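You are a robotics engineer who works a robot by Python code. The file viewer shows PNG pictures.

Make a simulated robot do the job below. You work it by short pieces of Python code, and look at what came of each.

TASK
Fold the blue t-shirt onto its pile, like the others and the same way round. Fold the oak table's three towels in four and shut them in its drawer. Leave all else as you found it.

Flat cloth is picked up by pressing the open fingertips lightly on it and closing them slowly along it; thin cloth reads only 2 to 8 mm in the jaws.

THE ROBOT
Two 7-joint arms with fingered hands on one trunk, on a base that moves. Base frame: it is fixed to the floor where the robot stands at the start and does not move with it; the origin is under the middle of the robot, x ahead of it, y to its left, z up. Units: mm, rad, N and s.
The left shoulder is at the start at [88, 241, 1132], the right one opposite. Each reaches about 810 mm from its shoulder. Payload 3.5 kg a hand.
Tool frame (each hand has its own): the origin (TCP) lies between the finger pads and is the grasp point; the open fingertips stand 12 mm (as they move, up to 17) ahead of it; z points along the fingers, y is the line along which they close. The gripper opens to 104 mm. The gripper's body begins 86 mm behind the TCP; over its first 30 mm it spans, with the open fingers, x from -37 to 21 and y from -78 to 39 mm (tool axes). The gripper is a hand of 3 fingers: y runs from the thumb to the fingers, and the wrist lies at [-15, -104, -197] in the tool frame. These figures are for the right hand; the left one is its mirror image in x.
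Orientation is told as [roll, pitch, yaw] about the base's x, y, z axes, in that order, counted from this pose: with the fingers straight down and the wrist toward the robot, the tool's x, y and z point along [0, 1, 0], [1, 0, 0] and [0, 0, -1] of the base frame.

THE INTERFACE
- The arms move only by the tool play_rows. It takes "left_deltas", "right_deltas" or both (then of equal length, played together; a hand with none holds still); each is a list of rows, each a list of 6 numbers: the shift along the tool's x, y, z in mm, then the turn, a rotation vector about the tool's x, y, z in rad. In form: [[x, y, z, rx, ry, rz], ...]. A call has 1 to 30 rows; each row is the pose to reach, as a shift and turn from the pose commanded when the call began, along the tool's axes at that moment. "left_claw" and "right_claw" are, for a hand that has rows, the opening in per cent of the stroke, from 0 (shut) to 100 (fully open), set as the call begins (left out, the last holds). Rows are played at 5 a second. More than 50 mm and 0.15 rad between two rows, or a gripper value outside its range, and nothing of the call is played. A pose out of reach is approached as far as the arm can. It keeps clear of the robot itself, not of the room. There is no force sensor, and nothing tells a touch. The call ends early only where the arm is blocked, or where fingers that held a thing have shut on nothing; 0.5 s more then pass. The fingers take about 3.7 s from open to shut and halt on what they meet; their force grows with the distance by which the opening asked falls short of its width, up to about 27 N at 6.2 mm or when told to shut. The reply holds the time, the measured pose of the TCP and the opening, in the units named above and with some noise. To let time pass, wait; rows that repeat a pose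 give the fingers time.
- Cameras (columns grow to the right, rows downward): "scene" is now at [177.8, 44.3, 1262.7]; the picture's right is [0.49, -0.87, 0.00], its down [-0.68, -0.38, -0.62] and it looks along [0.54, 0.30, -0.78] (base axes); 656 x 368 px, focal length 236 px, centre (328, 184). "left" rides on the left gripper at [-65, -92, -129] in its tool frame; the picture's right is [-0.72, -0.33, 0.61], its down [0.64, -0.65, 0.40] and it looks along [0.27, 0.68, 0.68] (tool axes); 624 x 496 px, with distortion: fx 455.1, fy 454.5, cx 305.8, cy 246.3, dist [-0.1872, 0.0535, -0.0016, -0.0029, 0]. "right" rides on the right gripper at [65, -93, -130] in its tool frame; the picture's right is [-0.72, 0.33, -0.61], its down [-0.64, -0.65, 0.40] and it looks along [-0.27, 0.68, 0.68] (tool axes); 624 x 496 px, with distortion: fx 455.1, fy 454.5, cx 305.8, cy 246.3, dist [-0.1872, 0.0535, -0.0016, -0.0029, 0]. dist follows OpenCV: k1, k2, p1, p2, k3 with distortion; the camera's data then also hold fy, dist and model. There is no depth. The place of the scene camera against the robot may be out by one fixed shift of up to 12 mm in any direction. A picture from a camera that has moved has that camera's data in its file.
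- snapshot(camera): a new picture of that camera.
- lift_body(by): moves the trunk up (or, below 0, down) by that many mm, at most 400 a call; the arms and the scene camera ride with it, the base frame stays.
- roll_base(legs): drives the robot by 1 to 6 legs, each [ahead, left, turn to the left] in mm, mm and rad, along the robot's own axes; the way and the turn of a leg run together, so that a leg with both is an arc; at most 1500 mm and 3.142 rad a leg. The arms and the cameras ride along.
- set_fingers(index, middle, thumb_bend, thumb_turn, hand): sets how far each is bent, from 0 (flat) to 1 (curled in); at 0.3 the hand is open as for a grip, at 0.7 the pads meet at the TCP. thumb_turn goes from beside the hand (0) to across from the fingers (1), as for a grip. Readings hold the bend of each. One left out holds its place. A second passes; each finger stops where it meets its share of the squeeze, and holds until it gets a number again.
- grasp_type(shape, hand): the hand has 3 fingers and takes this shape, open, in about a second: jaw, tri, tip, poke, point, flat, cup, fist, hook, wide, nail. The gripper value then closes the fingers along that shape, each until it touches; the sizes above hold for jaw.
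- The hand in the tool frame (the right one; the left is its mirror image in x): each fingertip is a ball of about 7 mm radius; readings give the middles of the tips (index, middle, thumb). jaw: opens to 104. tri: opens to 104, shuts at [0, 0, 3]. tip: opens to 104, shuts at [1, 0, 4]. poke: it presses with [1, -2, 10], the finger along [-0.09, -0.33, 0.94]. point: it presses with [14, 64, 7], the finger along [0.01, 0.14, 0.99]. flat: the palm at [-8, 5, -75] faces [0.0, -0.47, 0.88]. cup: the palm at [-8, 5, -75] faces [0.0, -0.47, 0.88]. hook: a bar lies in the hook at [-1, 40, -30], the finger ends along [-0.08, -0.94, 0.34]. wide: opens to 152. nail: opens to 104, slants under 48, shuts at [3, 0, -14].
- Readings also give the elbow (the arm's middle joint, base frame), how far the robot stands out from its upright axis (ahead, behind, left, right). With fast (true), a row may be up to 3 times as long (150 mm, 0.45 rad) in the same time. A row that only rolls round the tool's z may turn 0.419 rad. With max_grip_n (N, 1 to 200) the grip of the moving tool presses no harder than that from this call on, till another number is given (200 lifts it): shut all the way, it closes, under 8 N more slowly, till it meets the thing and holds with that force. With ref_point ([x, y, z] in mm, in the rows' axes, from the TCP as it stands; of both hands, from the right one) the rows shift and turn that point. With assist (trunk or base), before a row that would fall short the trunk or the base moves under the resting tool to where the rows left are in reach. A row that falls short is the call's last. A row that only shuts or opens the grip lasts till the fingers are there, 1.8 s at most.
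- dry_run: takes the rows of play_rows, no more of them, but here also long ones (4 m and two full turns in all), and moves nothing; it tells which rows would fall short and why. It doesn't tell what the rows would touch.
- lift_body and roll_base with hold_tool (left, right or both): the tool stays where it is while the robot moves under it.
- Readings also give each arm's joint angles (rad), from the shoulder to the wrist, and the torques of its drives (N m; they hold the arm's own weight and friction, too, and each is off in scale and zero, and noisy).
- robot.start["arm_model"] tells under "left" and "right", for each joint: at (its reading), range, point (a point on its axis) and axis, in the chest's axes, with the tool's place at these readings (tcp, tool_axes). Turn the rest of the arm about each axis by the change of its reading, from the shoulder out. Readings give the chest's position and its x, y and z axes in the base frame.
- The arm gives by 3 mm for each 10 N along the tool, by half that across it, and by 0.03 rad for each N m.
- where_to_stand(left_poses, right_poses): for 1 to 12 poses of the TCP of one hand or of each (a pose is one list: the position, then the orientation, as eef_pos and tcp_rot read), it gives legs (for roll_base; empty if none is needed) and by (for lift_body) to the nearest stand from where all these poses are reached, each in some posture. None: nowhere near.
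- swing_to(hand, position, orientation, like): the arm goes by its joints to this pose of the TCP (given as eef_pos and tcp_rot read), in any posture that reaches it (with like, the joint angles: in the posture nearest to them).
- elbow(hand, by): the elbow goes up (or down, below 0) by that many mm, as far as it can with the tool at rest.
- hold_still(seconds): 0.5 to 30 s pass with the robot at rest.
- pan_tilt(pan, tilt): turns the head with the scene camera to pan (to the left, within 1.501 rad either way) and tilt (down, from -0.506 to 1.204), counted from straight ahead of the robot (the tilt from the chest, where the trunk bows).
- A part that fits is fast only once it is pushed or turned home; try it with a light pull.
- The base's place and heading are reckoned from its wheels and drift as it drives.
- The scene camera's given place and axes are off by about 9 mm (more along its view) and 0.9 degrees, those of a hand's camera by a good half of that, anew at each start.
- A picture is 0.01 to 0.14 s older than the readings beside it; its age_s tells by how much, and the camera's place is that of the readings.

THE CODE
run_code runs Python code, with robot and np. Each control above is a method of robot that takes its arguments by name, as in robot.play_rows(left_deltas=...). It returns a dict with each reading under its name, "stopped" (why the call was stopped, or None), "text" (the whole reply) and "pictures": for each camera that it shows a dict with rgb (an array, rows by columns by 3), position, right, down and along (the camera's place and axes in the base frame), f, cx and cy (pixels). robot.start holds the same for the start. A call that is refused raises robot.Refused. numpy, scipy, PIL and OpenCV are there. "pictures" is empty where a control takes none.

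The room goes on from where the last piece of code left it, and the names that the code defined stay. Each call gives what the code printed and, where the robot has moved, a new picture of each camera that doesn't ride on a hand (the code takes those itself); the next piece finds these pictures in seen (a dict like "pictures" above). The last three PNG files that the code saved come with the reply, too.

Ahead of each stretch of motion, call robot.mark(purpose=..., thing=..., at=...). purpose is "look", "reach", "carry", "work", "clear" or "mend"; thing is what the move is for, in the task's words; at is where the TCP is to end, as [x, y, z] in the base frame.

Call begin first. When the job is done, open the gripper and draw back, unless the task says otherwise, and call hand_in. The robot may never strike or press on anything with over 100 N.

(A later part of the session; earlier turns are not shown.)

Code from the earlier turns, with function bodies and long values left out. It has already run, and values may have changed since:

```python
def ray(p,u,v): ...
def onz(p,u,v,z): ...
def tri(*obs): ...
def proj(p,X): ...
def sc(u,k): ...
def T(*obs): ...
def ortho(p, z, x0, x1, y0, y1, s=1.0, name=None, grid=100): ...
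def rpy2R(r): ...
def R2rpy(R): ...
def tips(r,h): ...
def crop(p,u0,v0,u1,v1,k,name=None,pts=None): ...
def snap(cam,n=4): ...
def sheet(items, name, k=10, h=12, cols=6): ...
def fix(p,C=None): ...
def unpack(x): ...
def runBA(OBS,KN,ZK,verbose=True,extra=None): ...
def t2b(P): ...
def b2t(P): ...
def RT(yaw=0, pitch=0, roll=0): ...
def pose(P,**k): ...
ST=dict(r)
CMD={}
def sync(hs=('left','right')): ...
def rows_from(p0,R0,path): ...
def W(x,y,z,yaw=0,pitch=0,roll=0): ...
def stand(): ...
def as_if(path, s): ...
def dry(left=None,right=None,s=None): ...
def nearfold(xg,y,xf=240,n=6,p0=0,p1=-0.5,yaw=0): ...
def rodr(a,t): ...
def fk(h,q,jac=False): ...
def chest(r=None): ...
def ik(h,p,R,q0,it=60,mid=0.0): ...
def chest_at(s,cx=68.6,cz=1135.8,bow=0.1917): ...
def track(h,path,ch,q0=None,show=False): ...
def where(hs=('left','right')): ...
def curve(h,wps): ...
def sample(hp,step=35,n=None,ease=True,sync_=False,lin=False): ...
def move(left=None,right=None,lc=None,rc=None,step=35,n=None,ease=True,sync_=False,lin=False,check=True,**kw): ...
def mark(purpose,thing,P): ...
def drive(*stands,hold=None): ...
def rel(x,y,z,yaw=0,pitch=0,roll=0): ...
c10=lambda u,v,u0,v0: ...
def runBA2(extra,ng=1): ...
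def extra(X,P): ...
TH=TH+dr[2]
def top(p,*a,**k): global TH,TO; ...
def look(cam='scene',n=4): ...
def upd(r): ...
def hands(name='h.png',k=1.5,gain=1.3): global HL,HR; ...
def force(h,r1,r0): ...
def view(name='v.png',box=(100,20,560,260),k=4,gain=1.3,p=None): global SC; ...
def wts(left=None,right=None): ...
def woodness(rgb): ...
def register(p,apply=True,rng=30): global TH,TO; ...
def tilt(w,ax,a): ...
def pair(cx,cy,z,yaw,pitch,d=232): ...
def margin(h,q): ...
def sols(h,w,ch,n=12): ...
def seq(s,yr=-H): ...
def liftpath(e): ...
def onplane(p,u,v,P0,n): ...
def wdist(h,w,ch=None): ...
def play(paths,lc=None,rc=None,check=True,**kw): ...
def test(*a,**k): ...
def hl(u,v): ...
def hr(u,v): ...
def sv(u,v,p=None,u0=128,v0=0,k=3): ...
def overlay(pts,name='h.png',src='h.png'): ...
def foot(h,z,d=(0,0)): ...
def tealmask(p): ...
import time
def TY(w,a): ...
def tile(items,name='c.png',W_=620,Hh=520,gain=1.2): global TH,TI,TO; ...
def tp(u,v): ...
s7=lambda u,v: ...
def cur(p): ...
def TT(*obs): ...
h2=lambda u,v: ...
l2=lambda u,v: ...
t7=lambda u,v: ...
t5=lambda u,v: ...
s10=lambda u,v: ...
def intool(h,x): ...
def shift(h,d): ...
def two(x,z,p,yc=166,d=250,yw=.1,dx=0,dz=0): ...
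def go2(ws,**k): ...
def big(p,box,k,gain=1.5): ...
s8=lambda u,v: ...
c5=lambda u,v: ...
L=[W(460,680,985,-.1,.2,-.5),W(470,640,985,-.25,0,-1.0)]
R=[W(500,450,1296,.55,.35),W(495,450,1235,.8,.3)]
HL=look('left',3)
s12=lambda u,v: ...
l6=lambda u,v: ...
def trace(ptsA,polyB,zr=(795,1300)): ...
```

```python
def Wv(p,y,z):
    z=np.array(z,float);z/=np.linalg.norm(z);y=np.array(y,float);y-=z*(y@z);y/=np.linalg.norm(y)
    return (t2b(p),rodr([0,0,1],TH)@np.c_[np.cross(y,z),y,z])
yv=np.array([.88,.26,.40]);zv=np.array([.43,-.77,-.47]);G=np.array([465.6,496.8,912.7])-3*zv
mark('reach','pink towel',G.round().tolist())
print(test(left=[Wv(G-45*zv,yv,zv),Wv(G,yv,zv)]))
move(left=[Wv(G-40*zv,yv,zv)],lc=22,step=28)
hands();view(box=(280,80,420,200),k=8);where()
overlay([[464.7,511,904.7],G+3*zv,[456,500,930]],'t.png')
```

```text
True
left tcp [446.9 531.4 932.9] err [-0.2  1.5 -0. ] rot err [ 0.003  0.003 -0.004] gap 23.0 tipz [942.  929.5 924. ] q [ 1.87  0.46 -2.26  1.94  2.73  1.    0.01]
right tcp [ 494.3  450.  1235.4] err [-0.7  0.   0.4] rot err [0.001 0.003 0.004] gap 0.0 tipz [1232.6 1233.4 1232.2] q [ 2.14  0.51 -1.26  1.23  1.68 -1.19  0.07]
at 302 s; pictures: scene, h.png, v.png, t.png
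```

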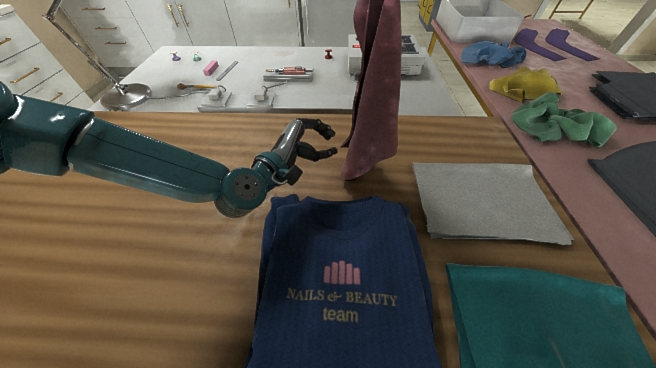

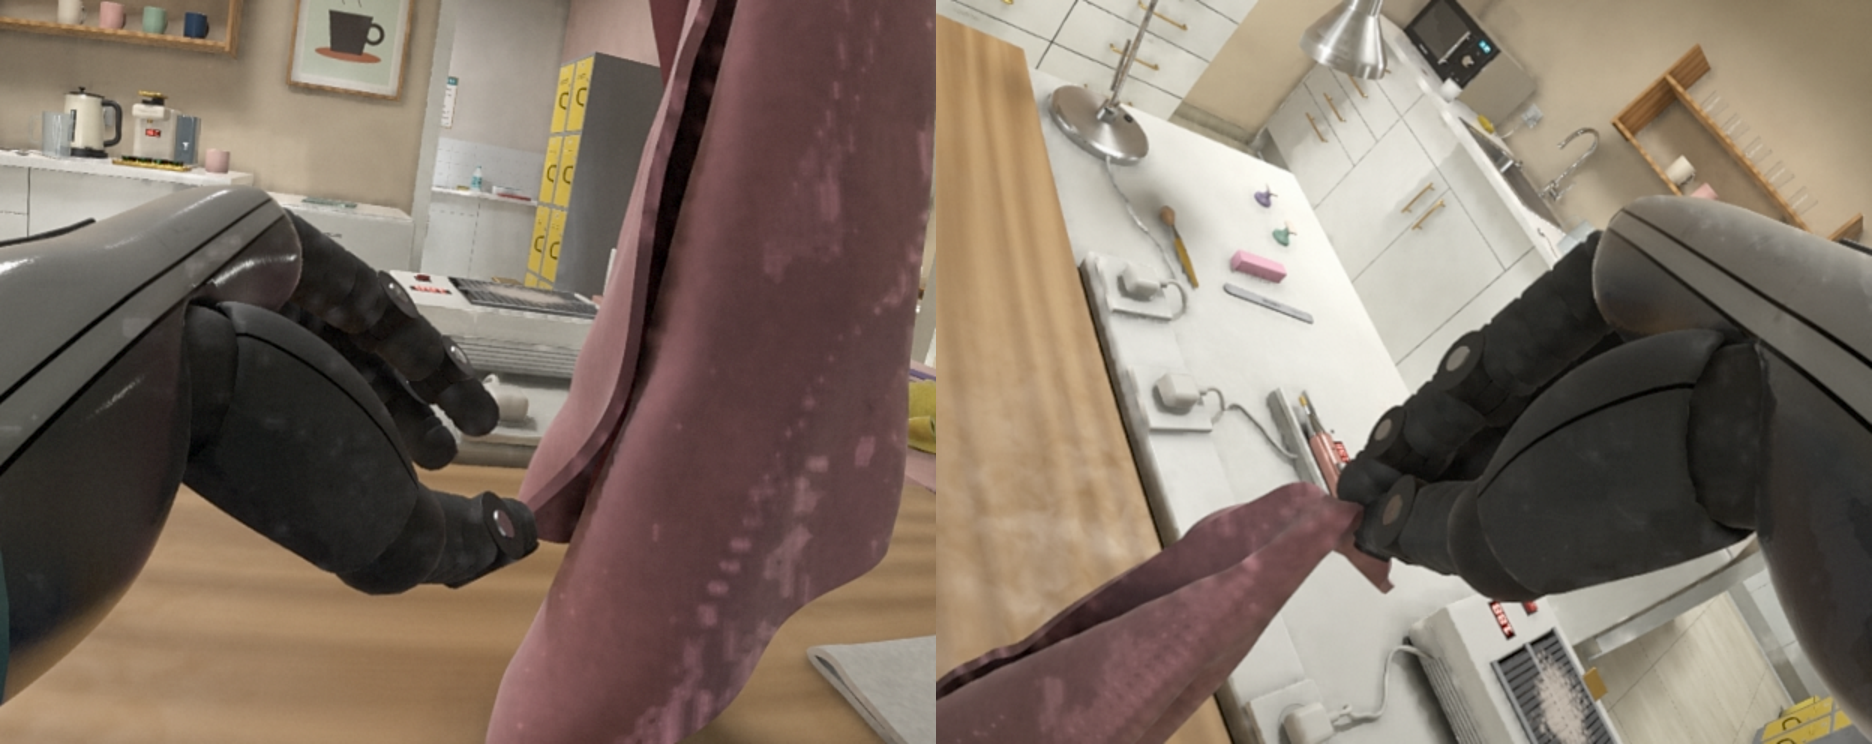

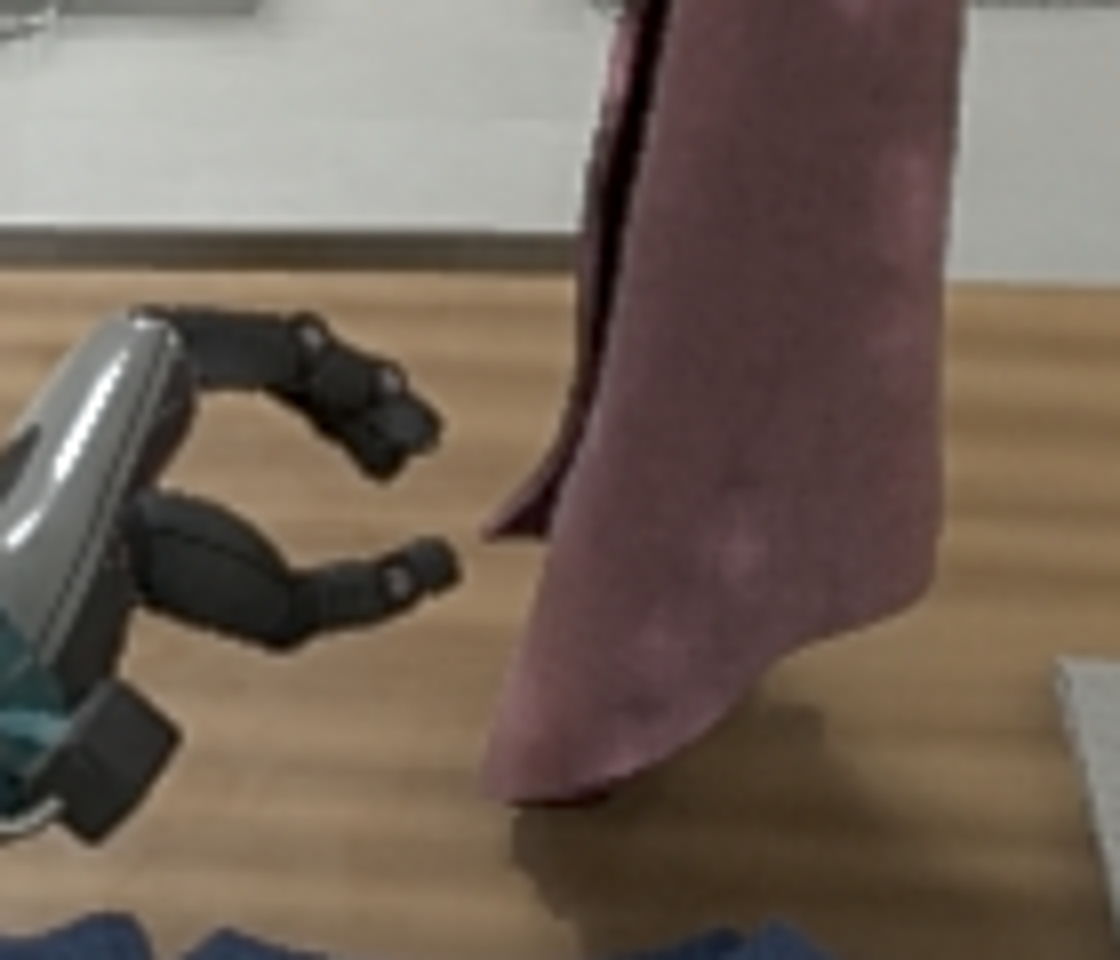

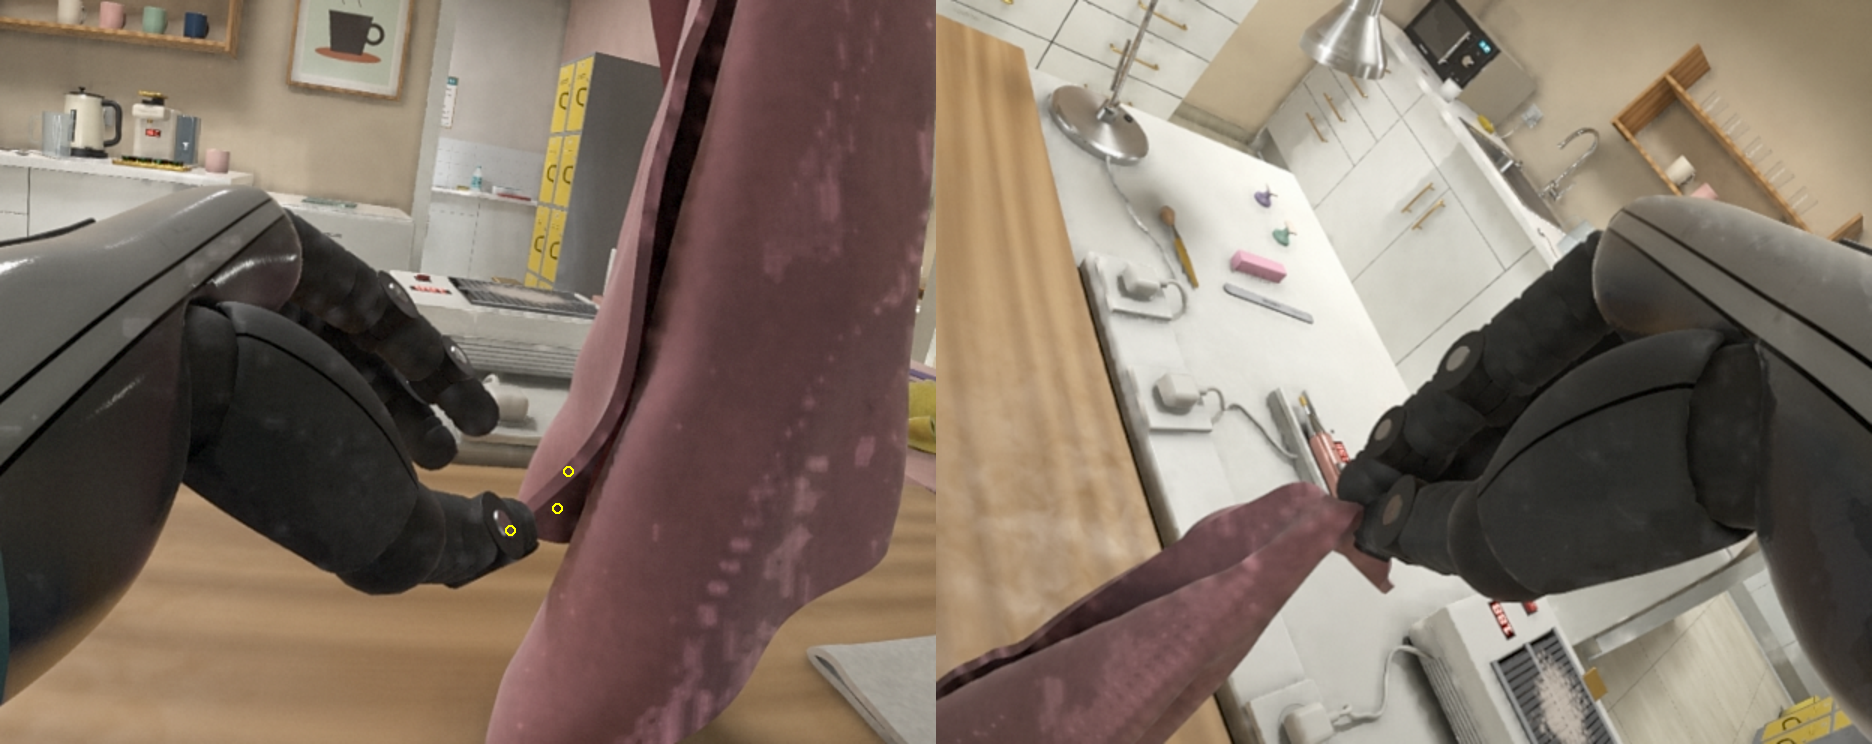

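```python
move(left=[Wv(G+3*yv+2*zv,yv,zv)],n=5)
hands();view(box=(300,100,400,190),k=10)
overlay([b2t(CMD['left'][0]+CMD['left'][1]@np.array(d,float)) for d in ([0,0,3],[0,0,-12],[15,0,3],[-15,0,3])],'t.png')
```

```text
at 304 s; pictures: scene, h.png, v.png, t.png
```

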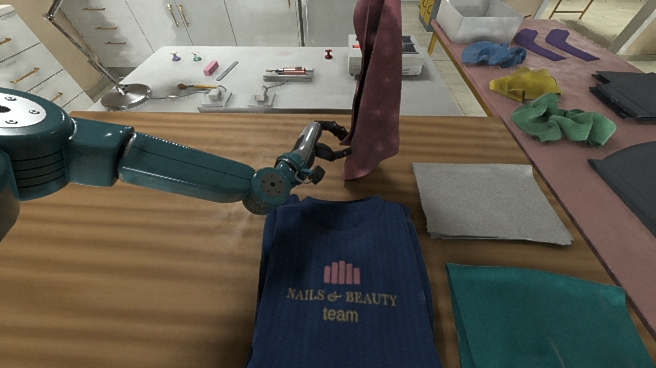

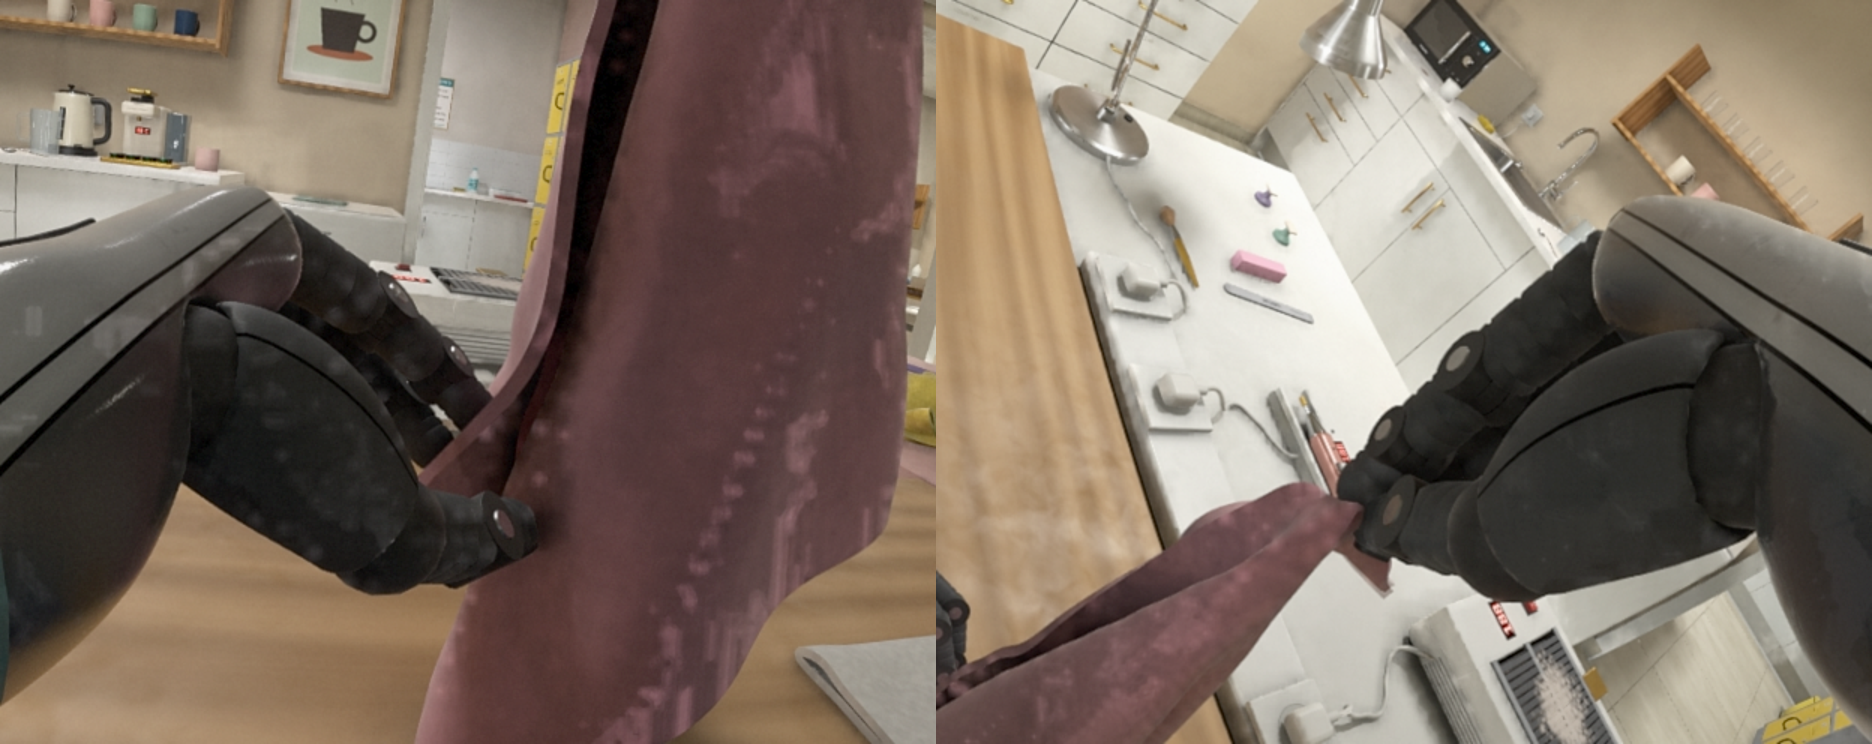

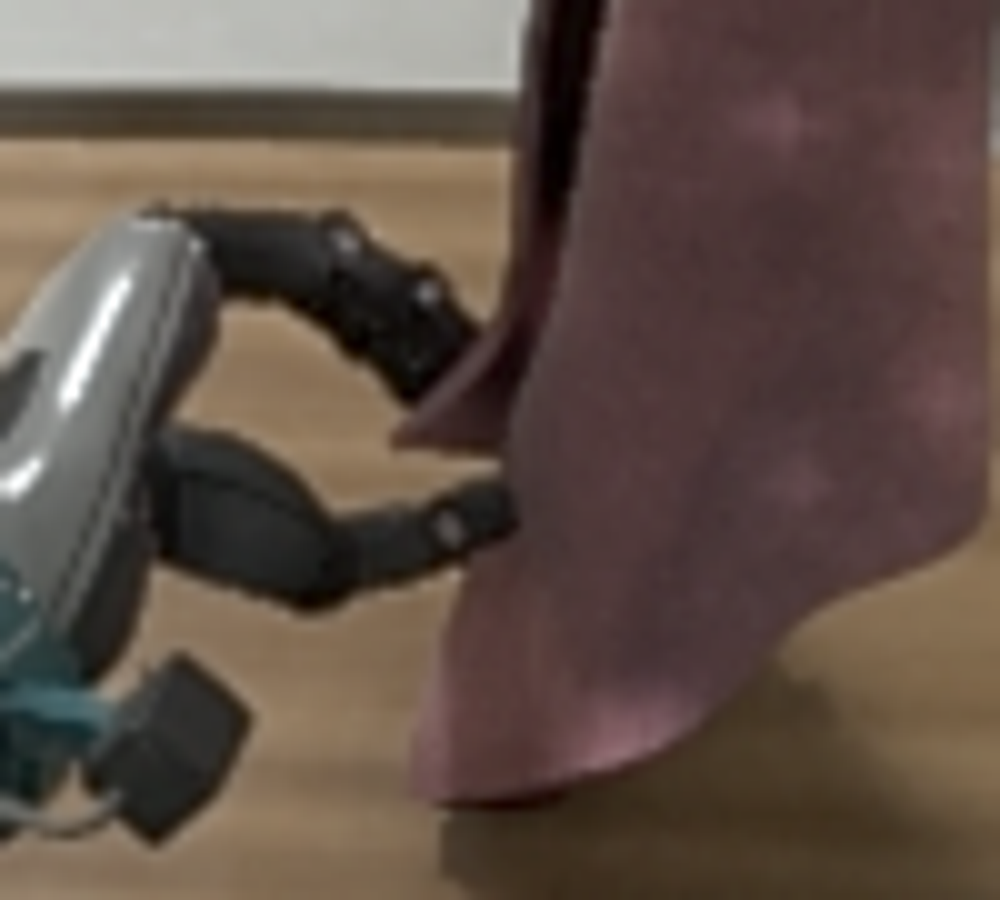

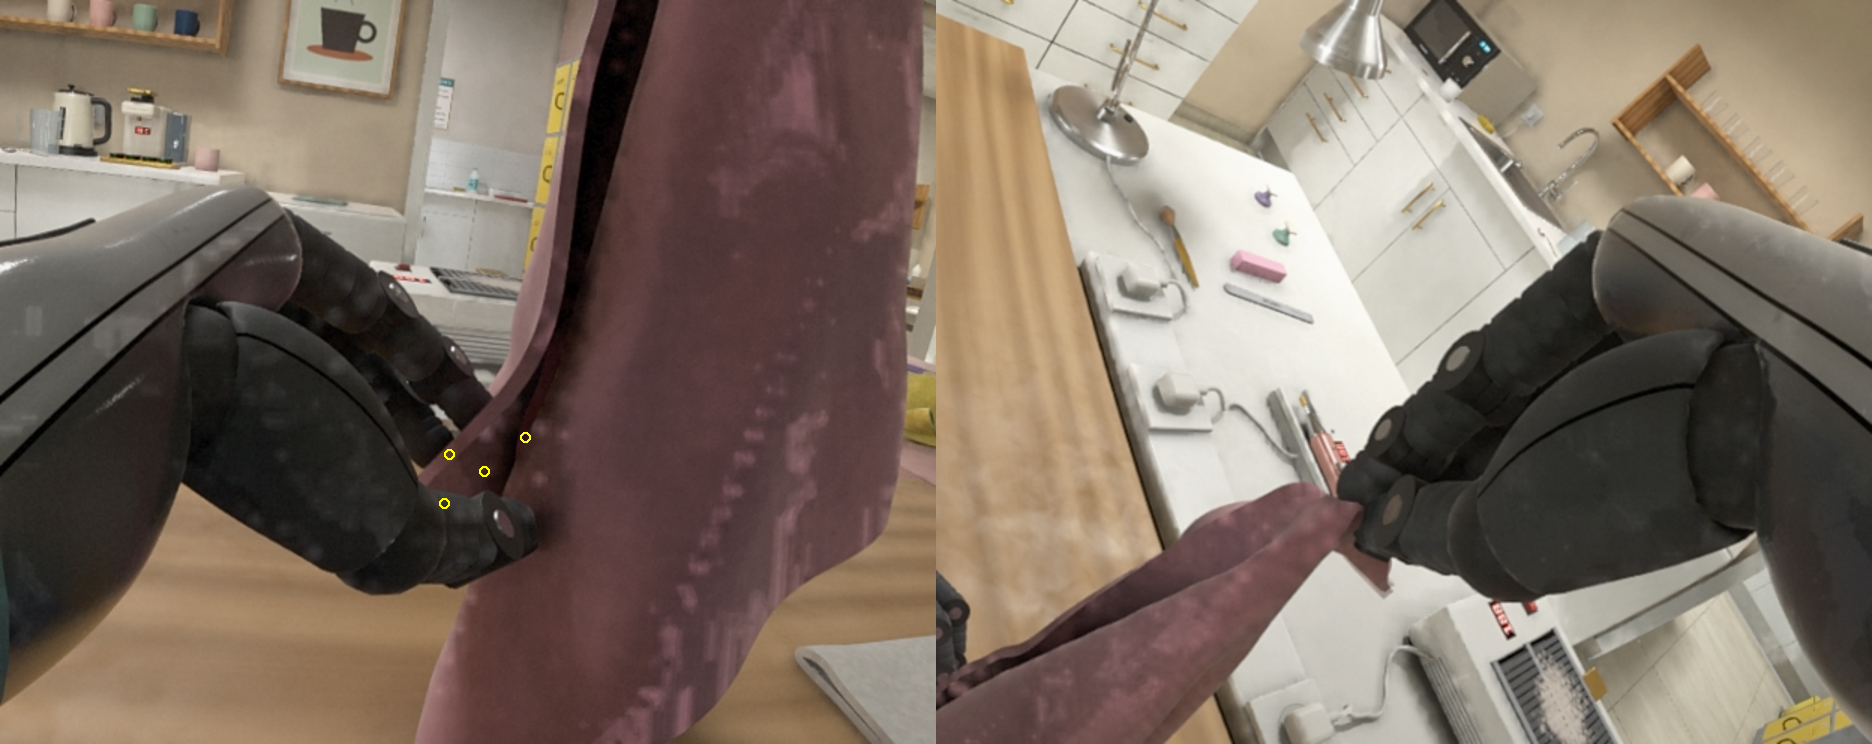

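```python
move(left=[shift('left',[0,0,0])],lc=0,n=1)
print(np.round(ST['left_fingertips'],1),ST.get('left_gripper_gap',None))
mark('work','pink towel',[480,790,1190])
L=[W(470,590,950,-.3,.3,-.75),W(478,720,1050,-.15,.3,-.45),W(480,785,1190,-.08,.3,-.15)]
R=[W(492,453,1228,.6,.3),W(486,462,1212,.3,.3),W(480,470,1190,.08,.3)]
pa=sample({'left':L,'right':R},30,None,True,True,False)
print([int(np.linalg.norm(a[0]-b[0])) for a,b in zip(pa['left'],pa['right'])])
play(pa)
view(box=(130,0,450,220),k=5);hands();where()
```

```text
[[-7.   1.5  4. ]
 [12.6 -0.3  2.9]
 [ 1.  -7.9  3.5]] None
[325, 325, 325, 323, 320, 317, 313, 311, 309, 306, 304, 304, 304, 304, 304, 304, 306, 309, 312, 314, 314]
left tcp [ 479.4  786.3 1189.6] err [-0.6  1.3 -0.4] rot err [ 0.003 -0.004 -0.001] gap 0.0 tipz [1187.8 1185.8 1183.2] q [ 2.62  0.86 -2.09  1.6   1.7  -0.84  0.67]
right tcp [ 479.8  470.5 1190.7] err [-0.2  0.5  0.7] rot err [-0.    -0.003 -0.001] gap 0.0 tipz [1188.  1188.8 1187.7] q [ 2.28  0.41 -1.54  1.57  1.18 -1.4   1.16]
at 313 s; pictures: scene, v.png, h.png
```

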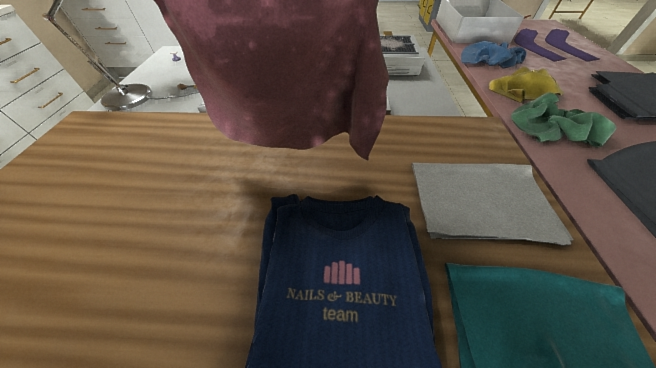

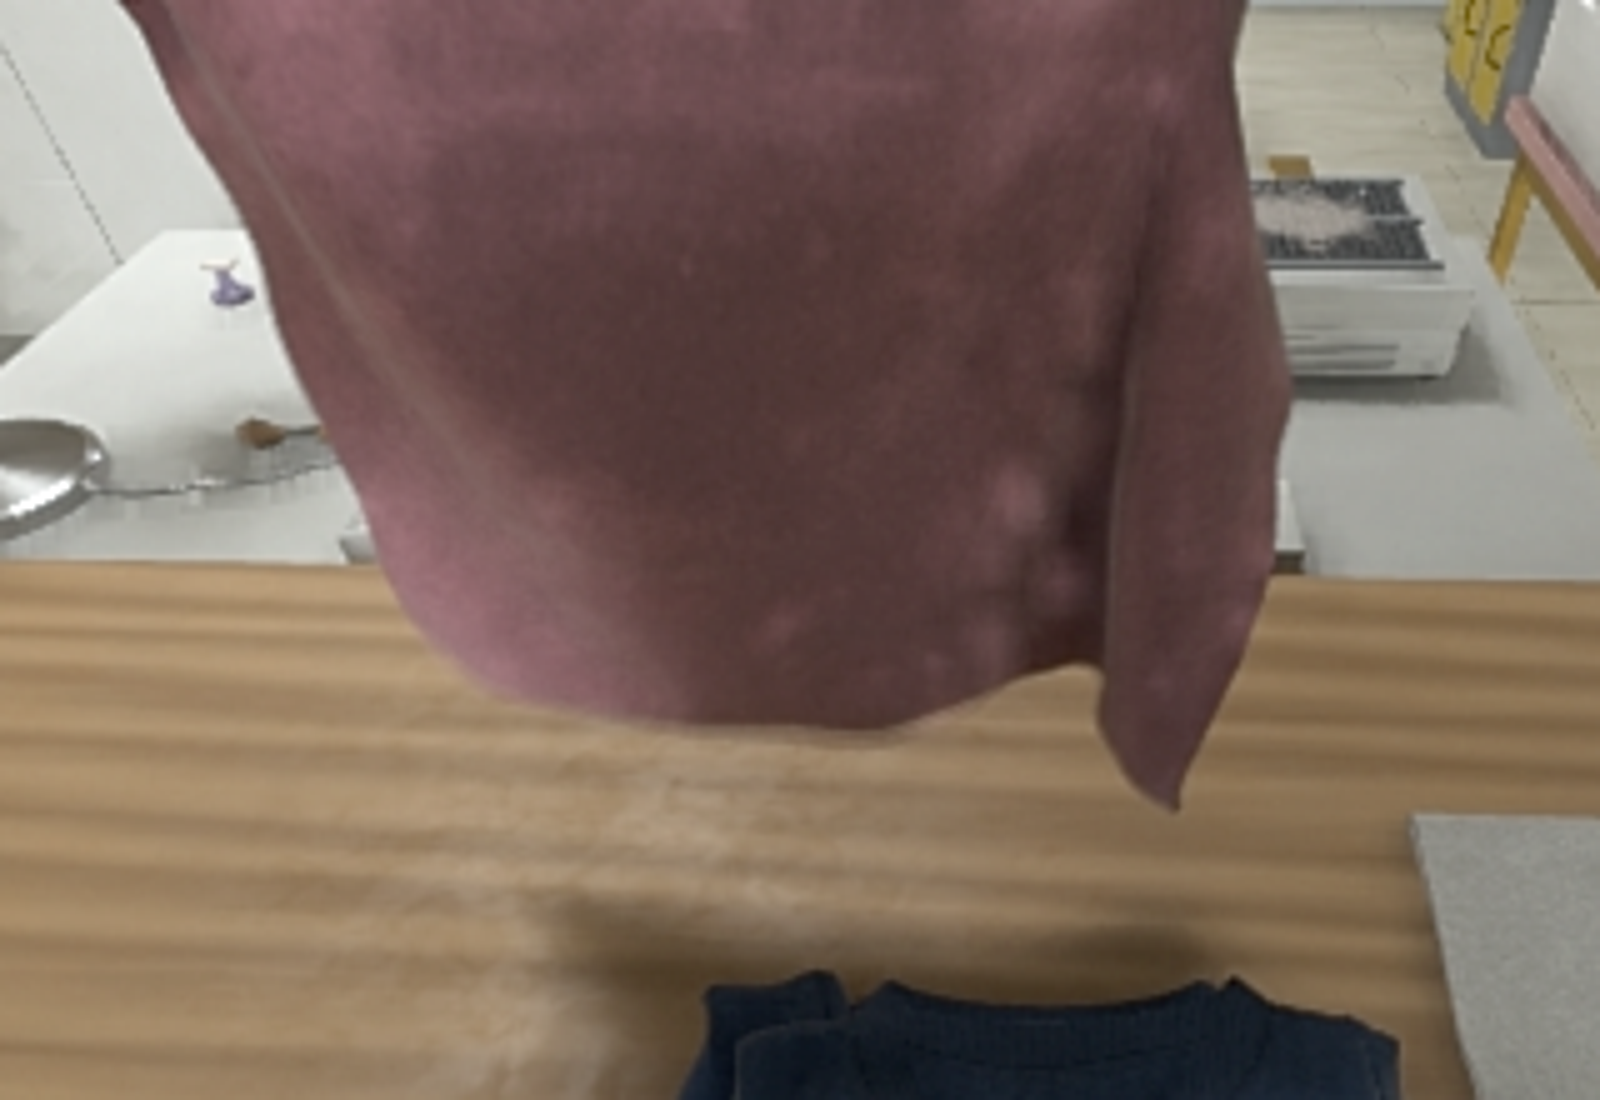

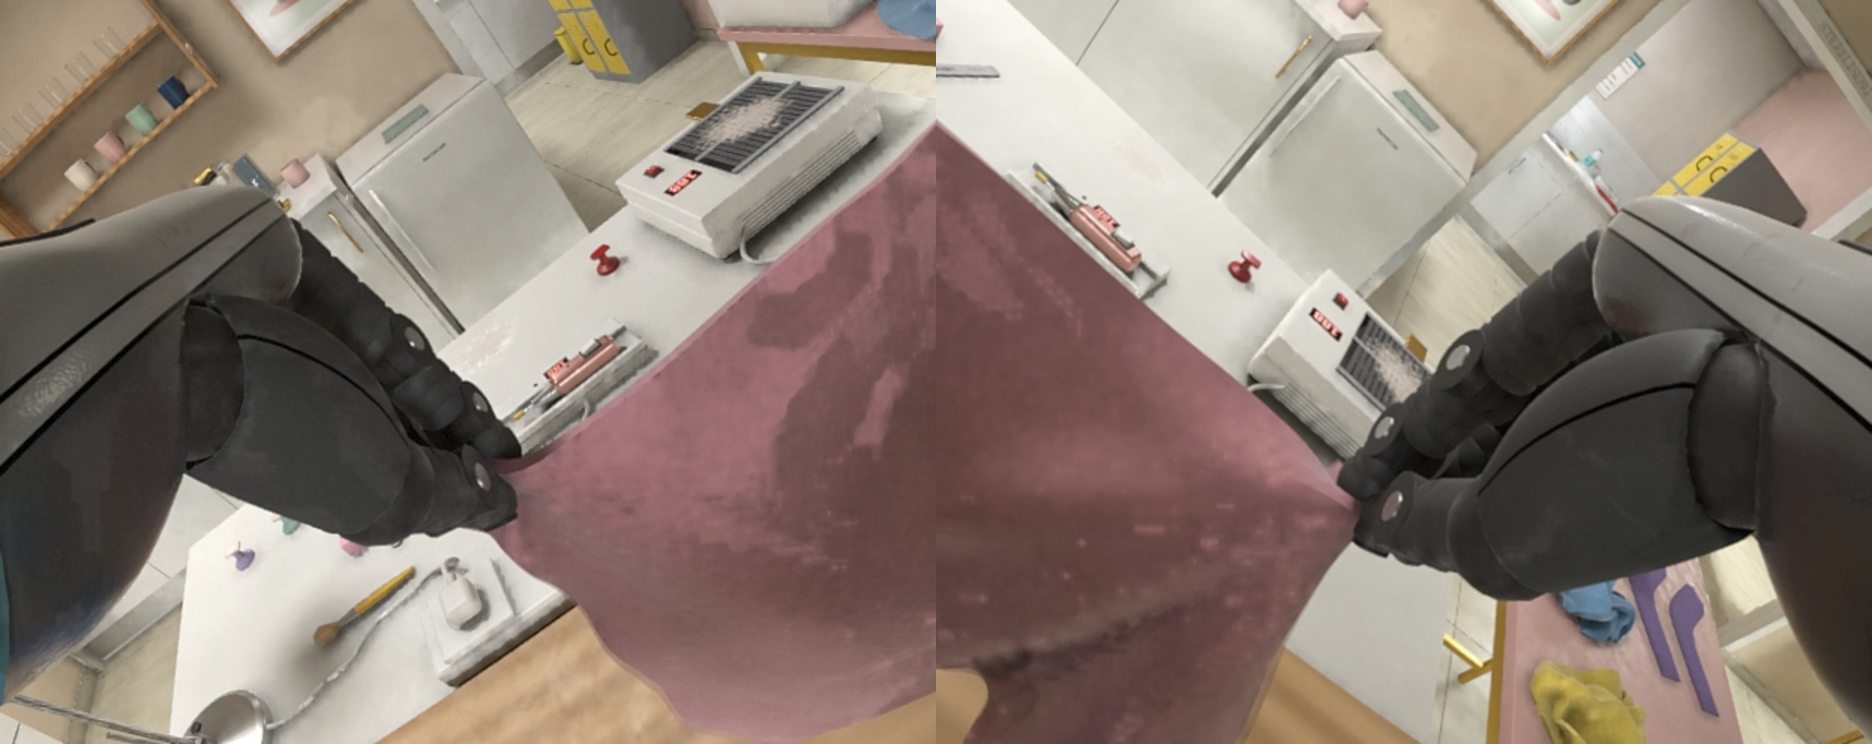

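```python
mark('carry','pink towel',[90,790,1150])
drive((-145,775,0.02),(-385,915,0))
def pk(x,z,p,yl=1108,yr=788,dx=0,dz=0,ywr=-.25): return W(x+dx/2,yl,z+dz/2,-.08,p,-.1),W(x-dx/2,yr,z-dz/2,ywr,p)
go2([pk(95,1150,.3)],step=22)
view(box=(130,0,530,300),k=4);register(SC);sync();hands();where()
```

```text
stand [-372.781  909.722    0.001]
reg [-5.2462  5.2493  0.0156] {'far': (21, 4.8), 'near': (53, 0.0), 'left': (24, -0.1), 'right': (9, -4.3)}
left tcp [ 102.9 1105.7 1150. ] err [0. 0. 0.] rot err [0. 0. 0.] gap 0.0 tipz [1147.8 1147.3 1144.5] q [ 2.64  1.08 -1.84  2.32  1.37 -1.23  1.27]
right tcp [  98.3  785.5 1150.3] err [0. 0. 0.] rot err [0. 0. 0.] gap 0.0 tipz [1146.6 1148.4 1147.9] q [ 2.44  0.56 -1.59  2.18  1.32 -1.77  1.77]
at 320 s; pictures: scene, v.png, h.png
```

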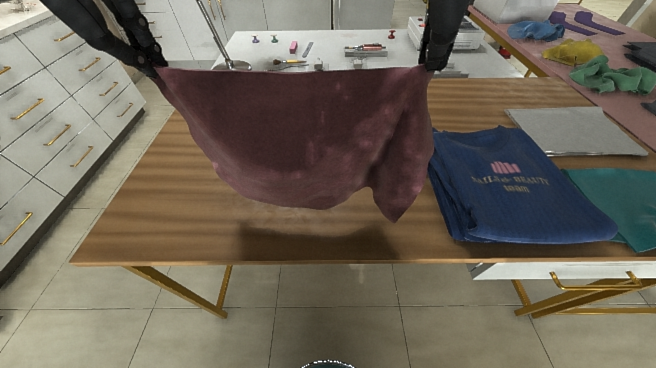

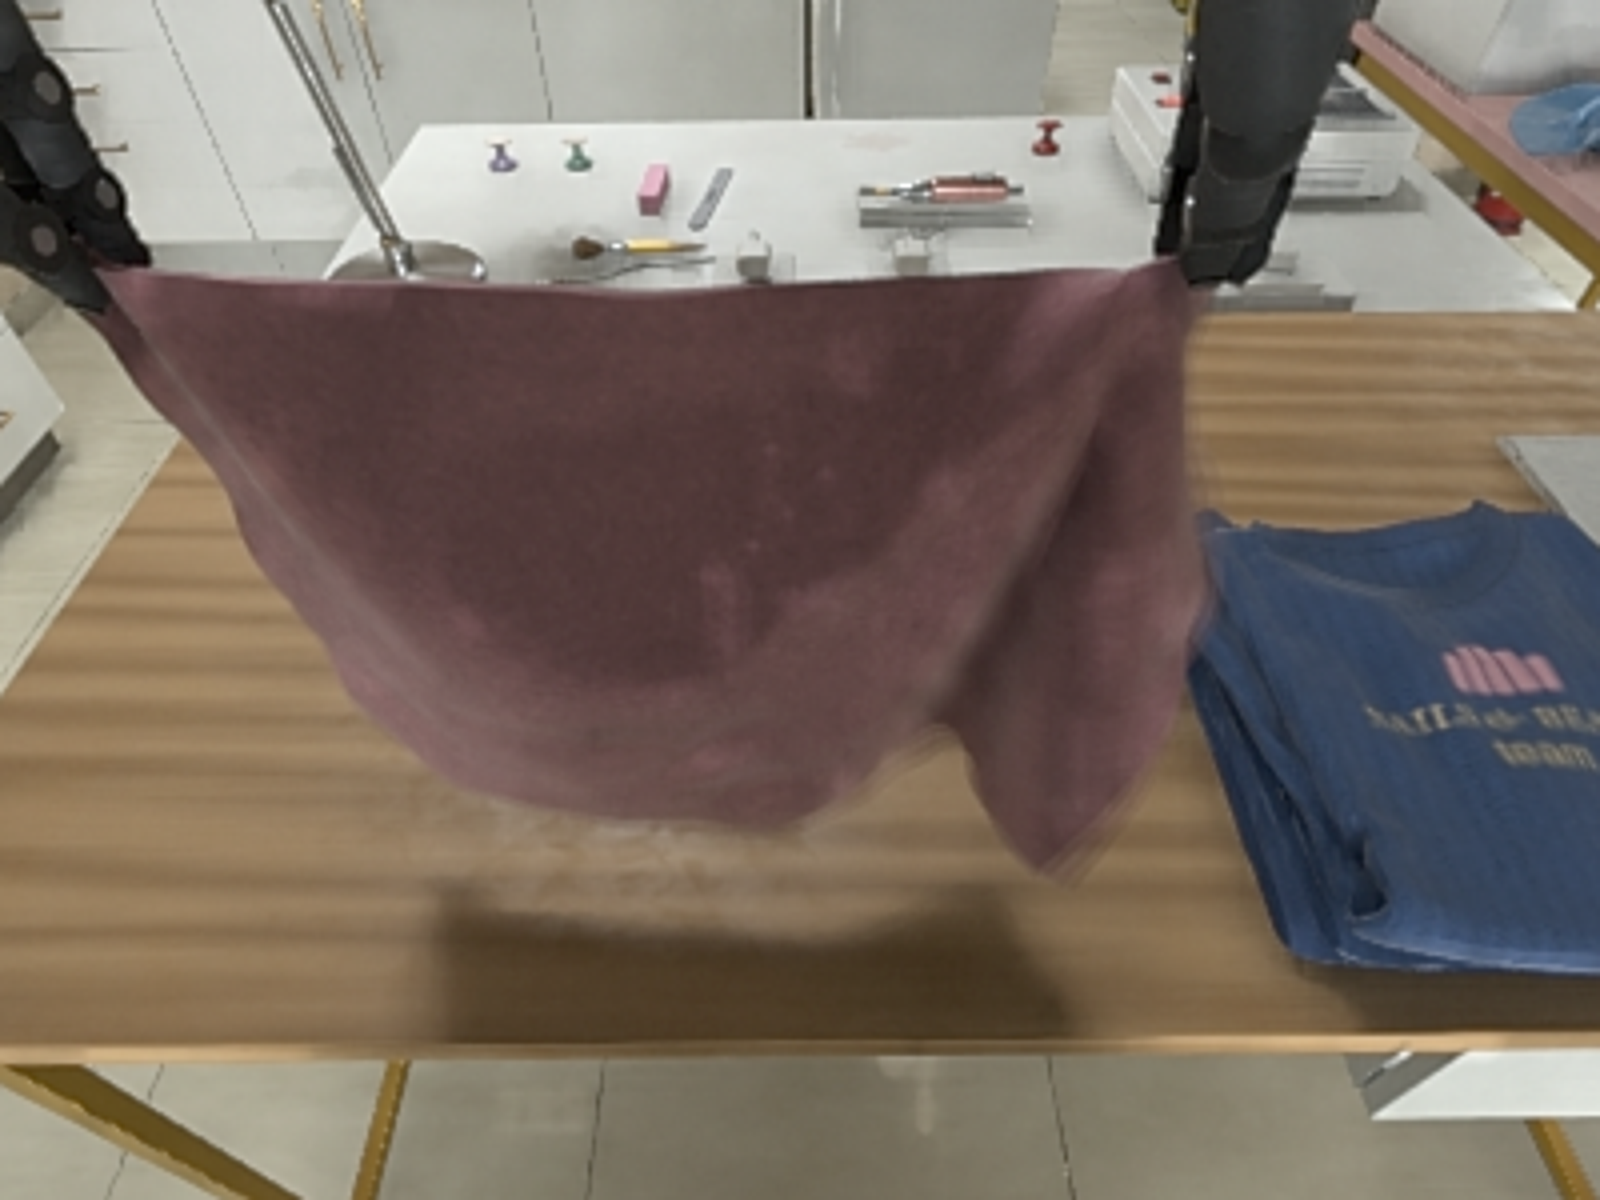

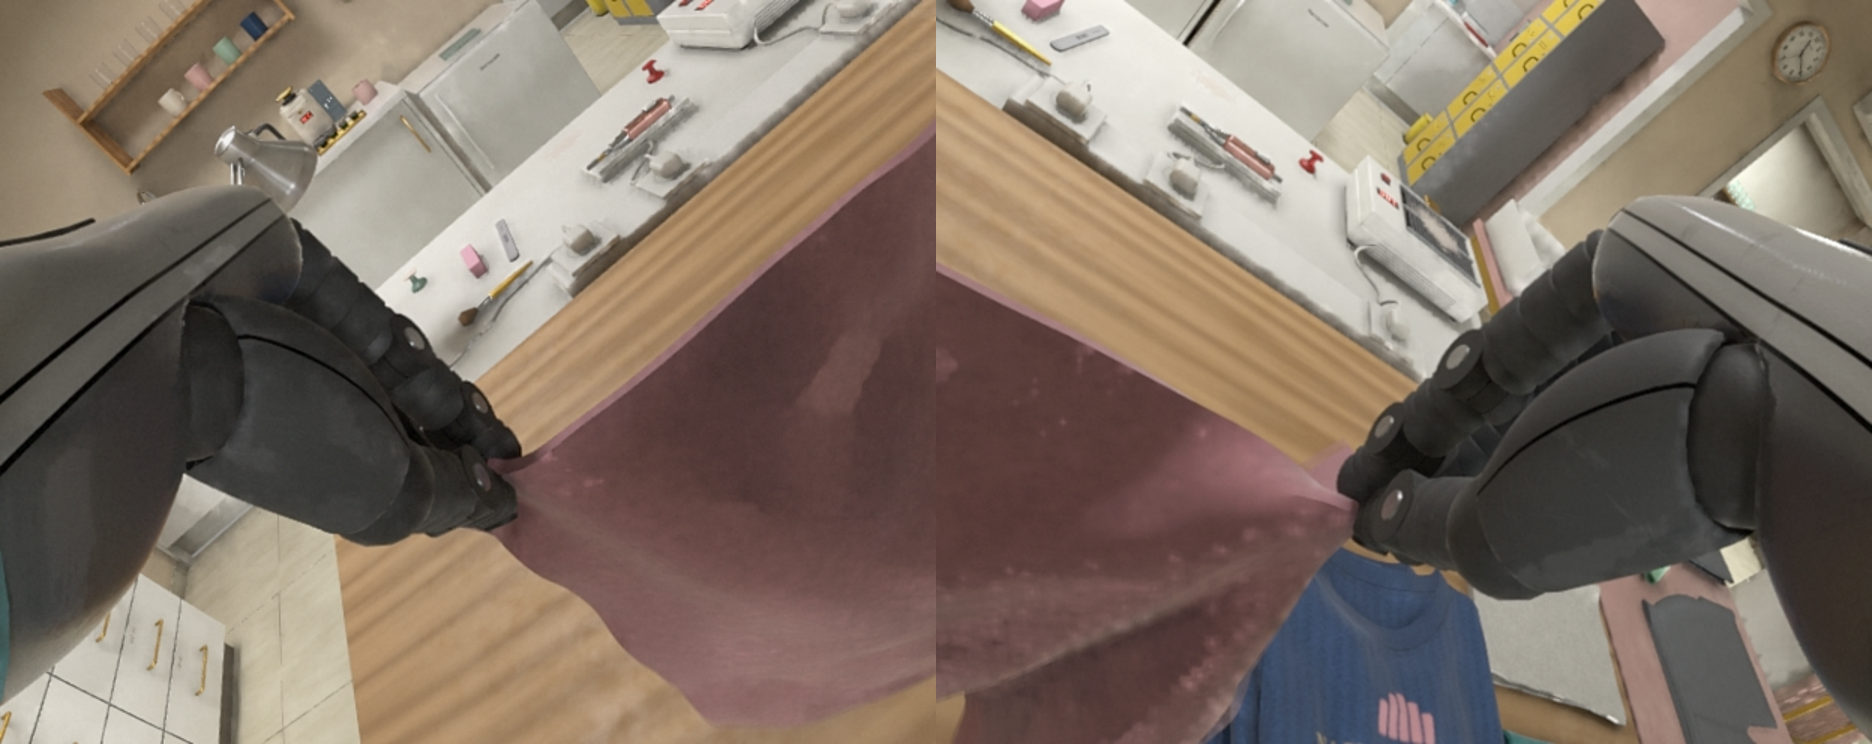

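```python
mark('work','pink towel',[72,790,822])
go2([pk(250,1150,.3),pk(362,1128,.3),pk(345,1092,.3),pk(290,1040,.3),pk(180,930,.33),pk(105,855,.38),pk(72,824,.42)],step=24)
view(box=(160,100,500,290),k=5);hands();where();top(SC,804,0,420,640,1200,2.5,'t.png',grid=20,gain=1.4)
```

```text
left tcp [  70.9 1107.5  823.9] err [-1.1 -0.5 -0.1] rot err [ 0.003 -0.002  0.003] gap 0.0 tipz [822.3 821.2 817.8] q [ 1.5   1.1  -2.13  2.47 -0.31 -1.24  1.91]
right tcp [ 72.5 788.5 823.9] err [ 0.5  0.5 -0.1] rot err [-0.001  0.001 -0.002] gap 0.0 tipz [820.9 821.9 821.3] q [ 1.66  0.35 -2.2   2.31  0.27 -1.95  2.35]
at 328 s; pictures: scene, v.png, h.png, t.png
```

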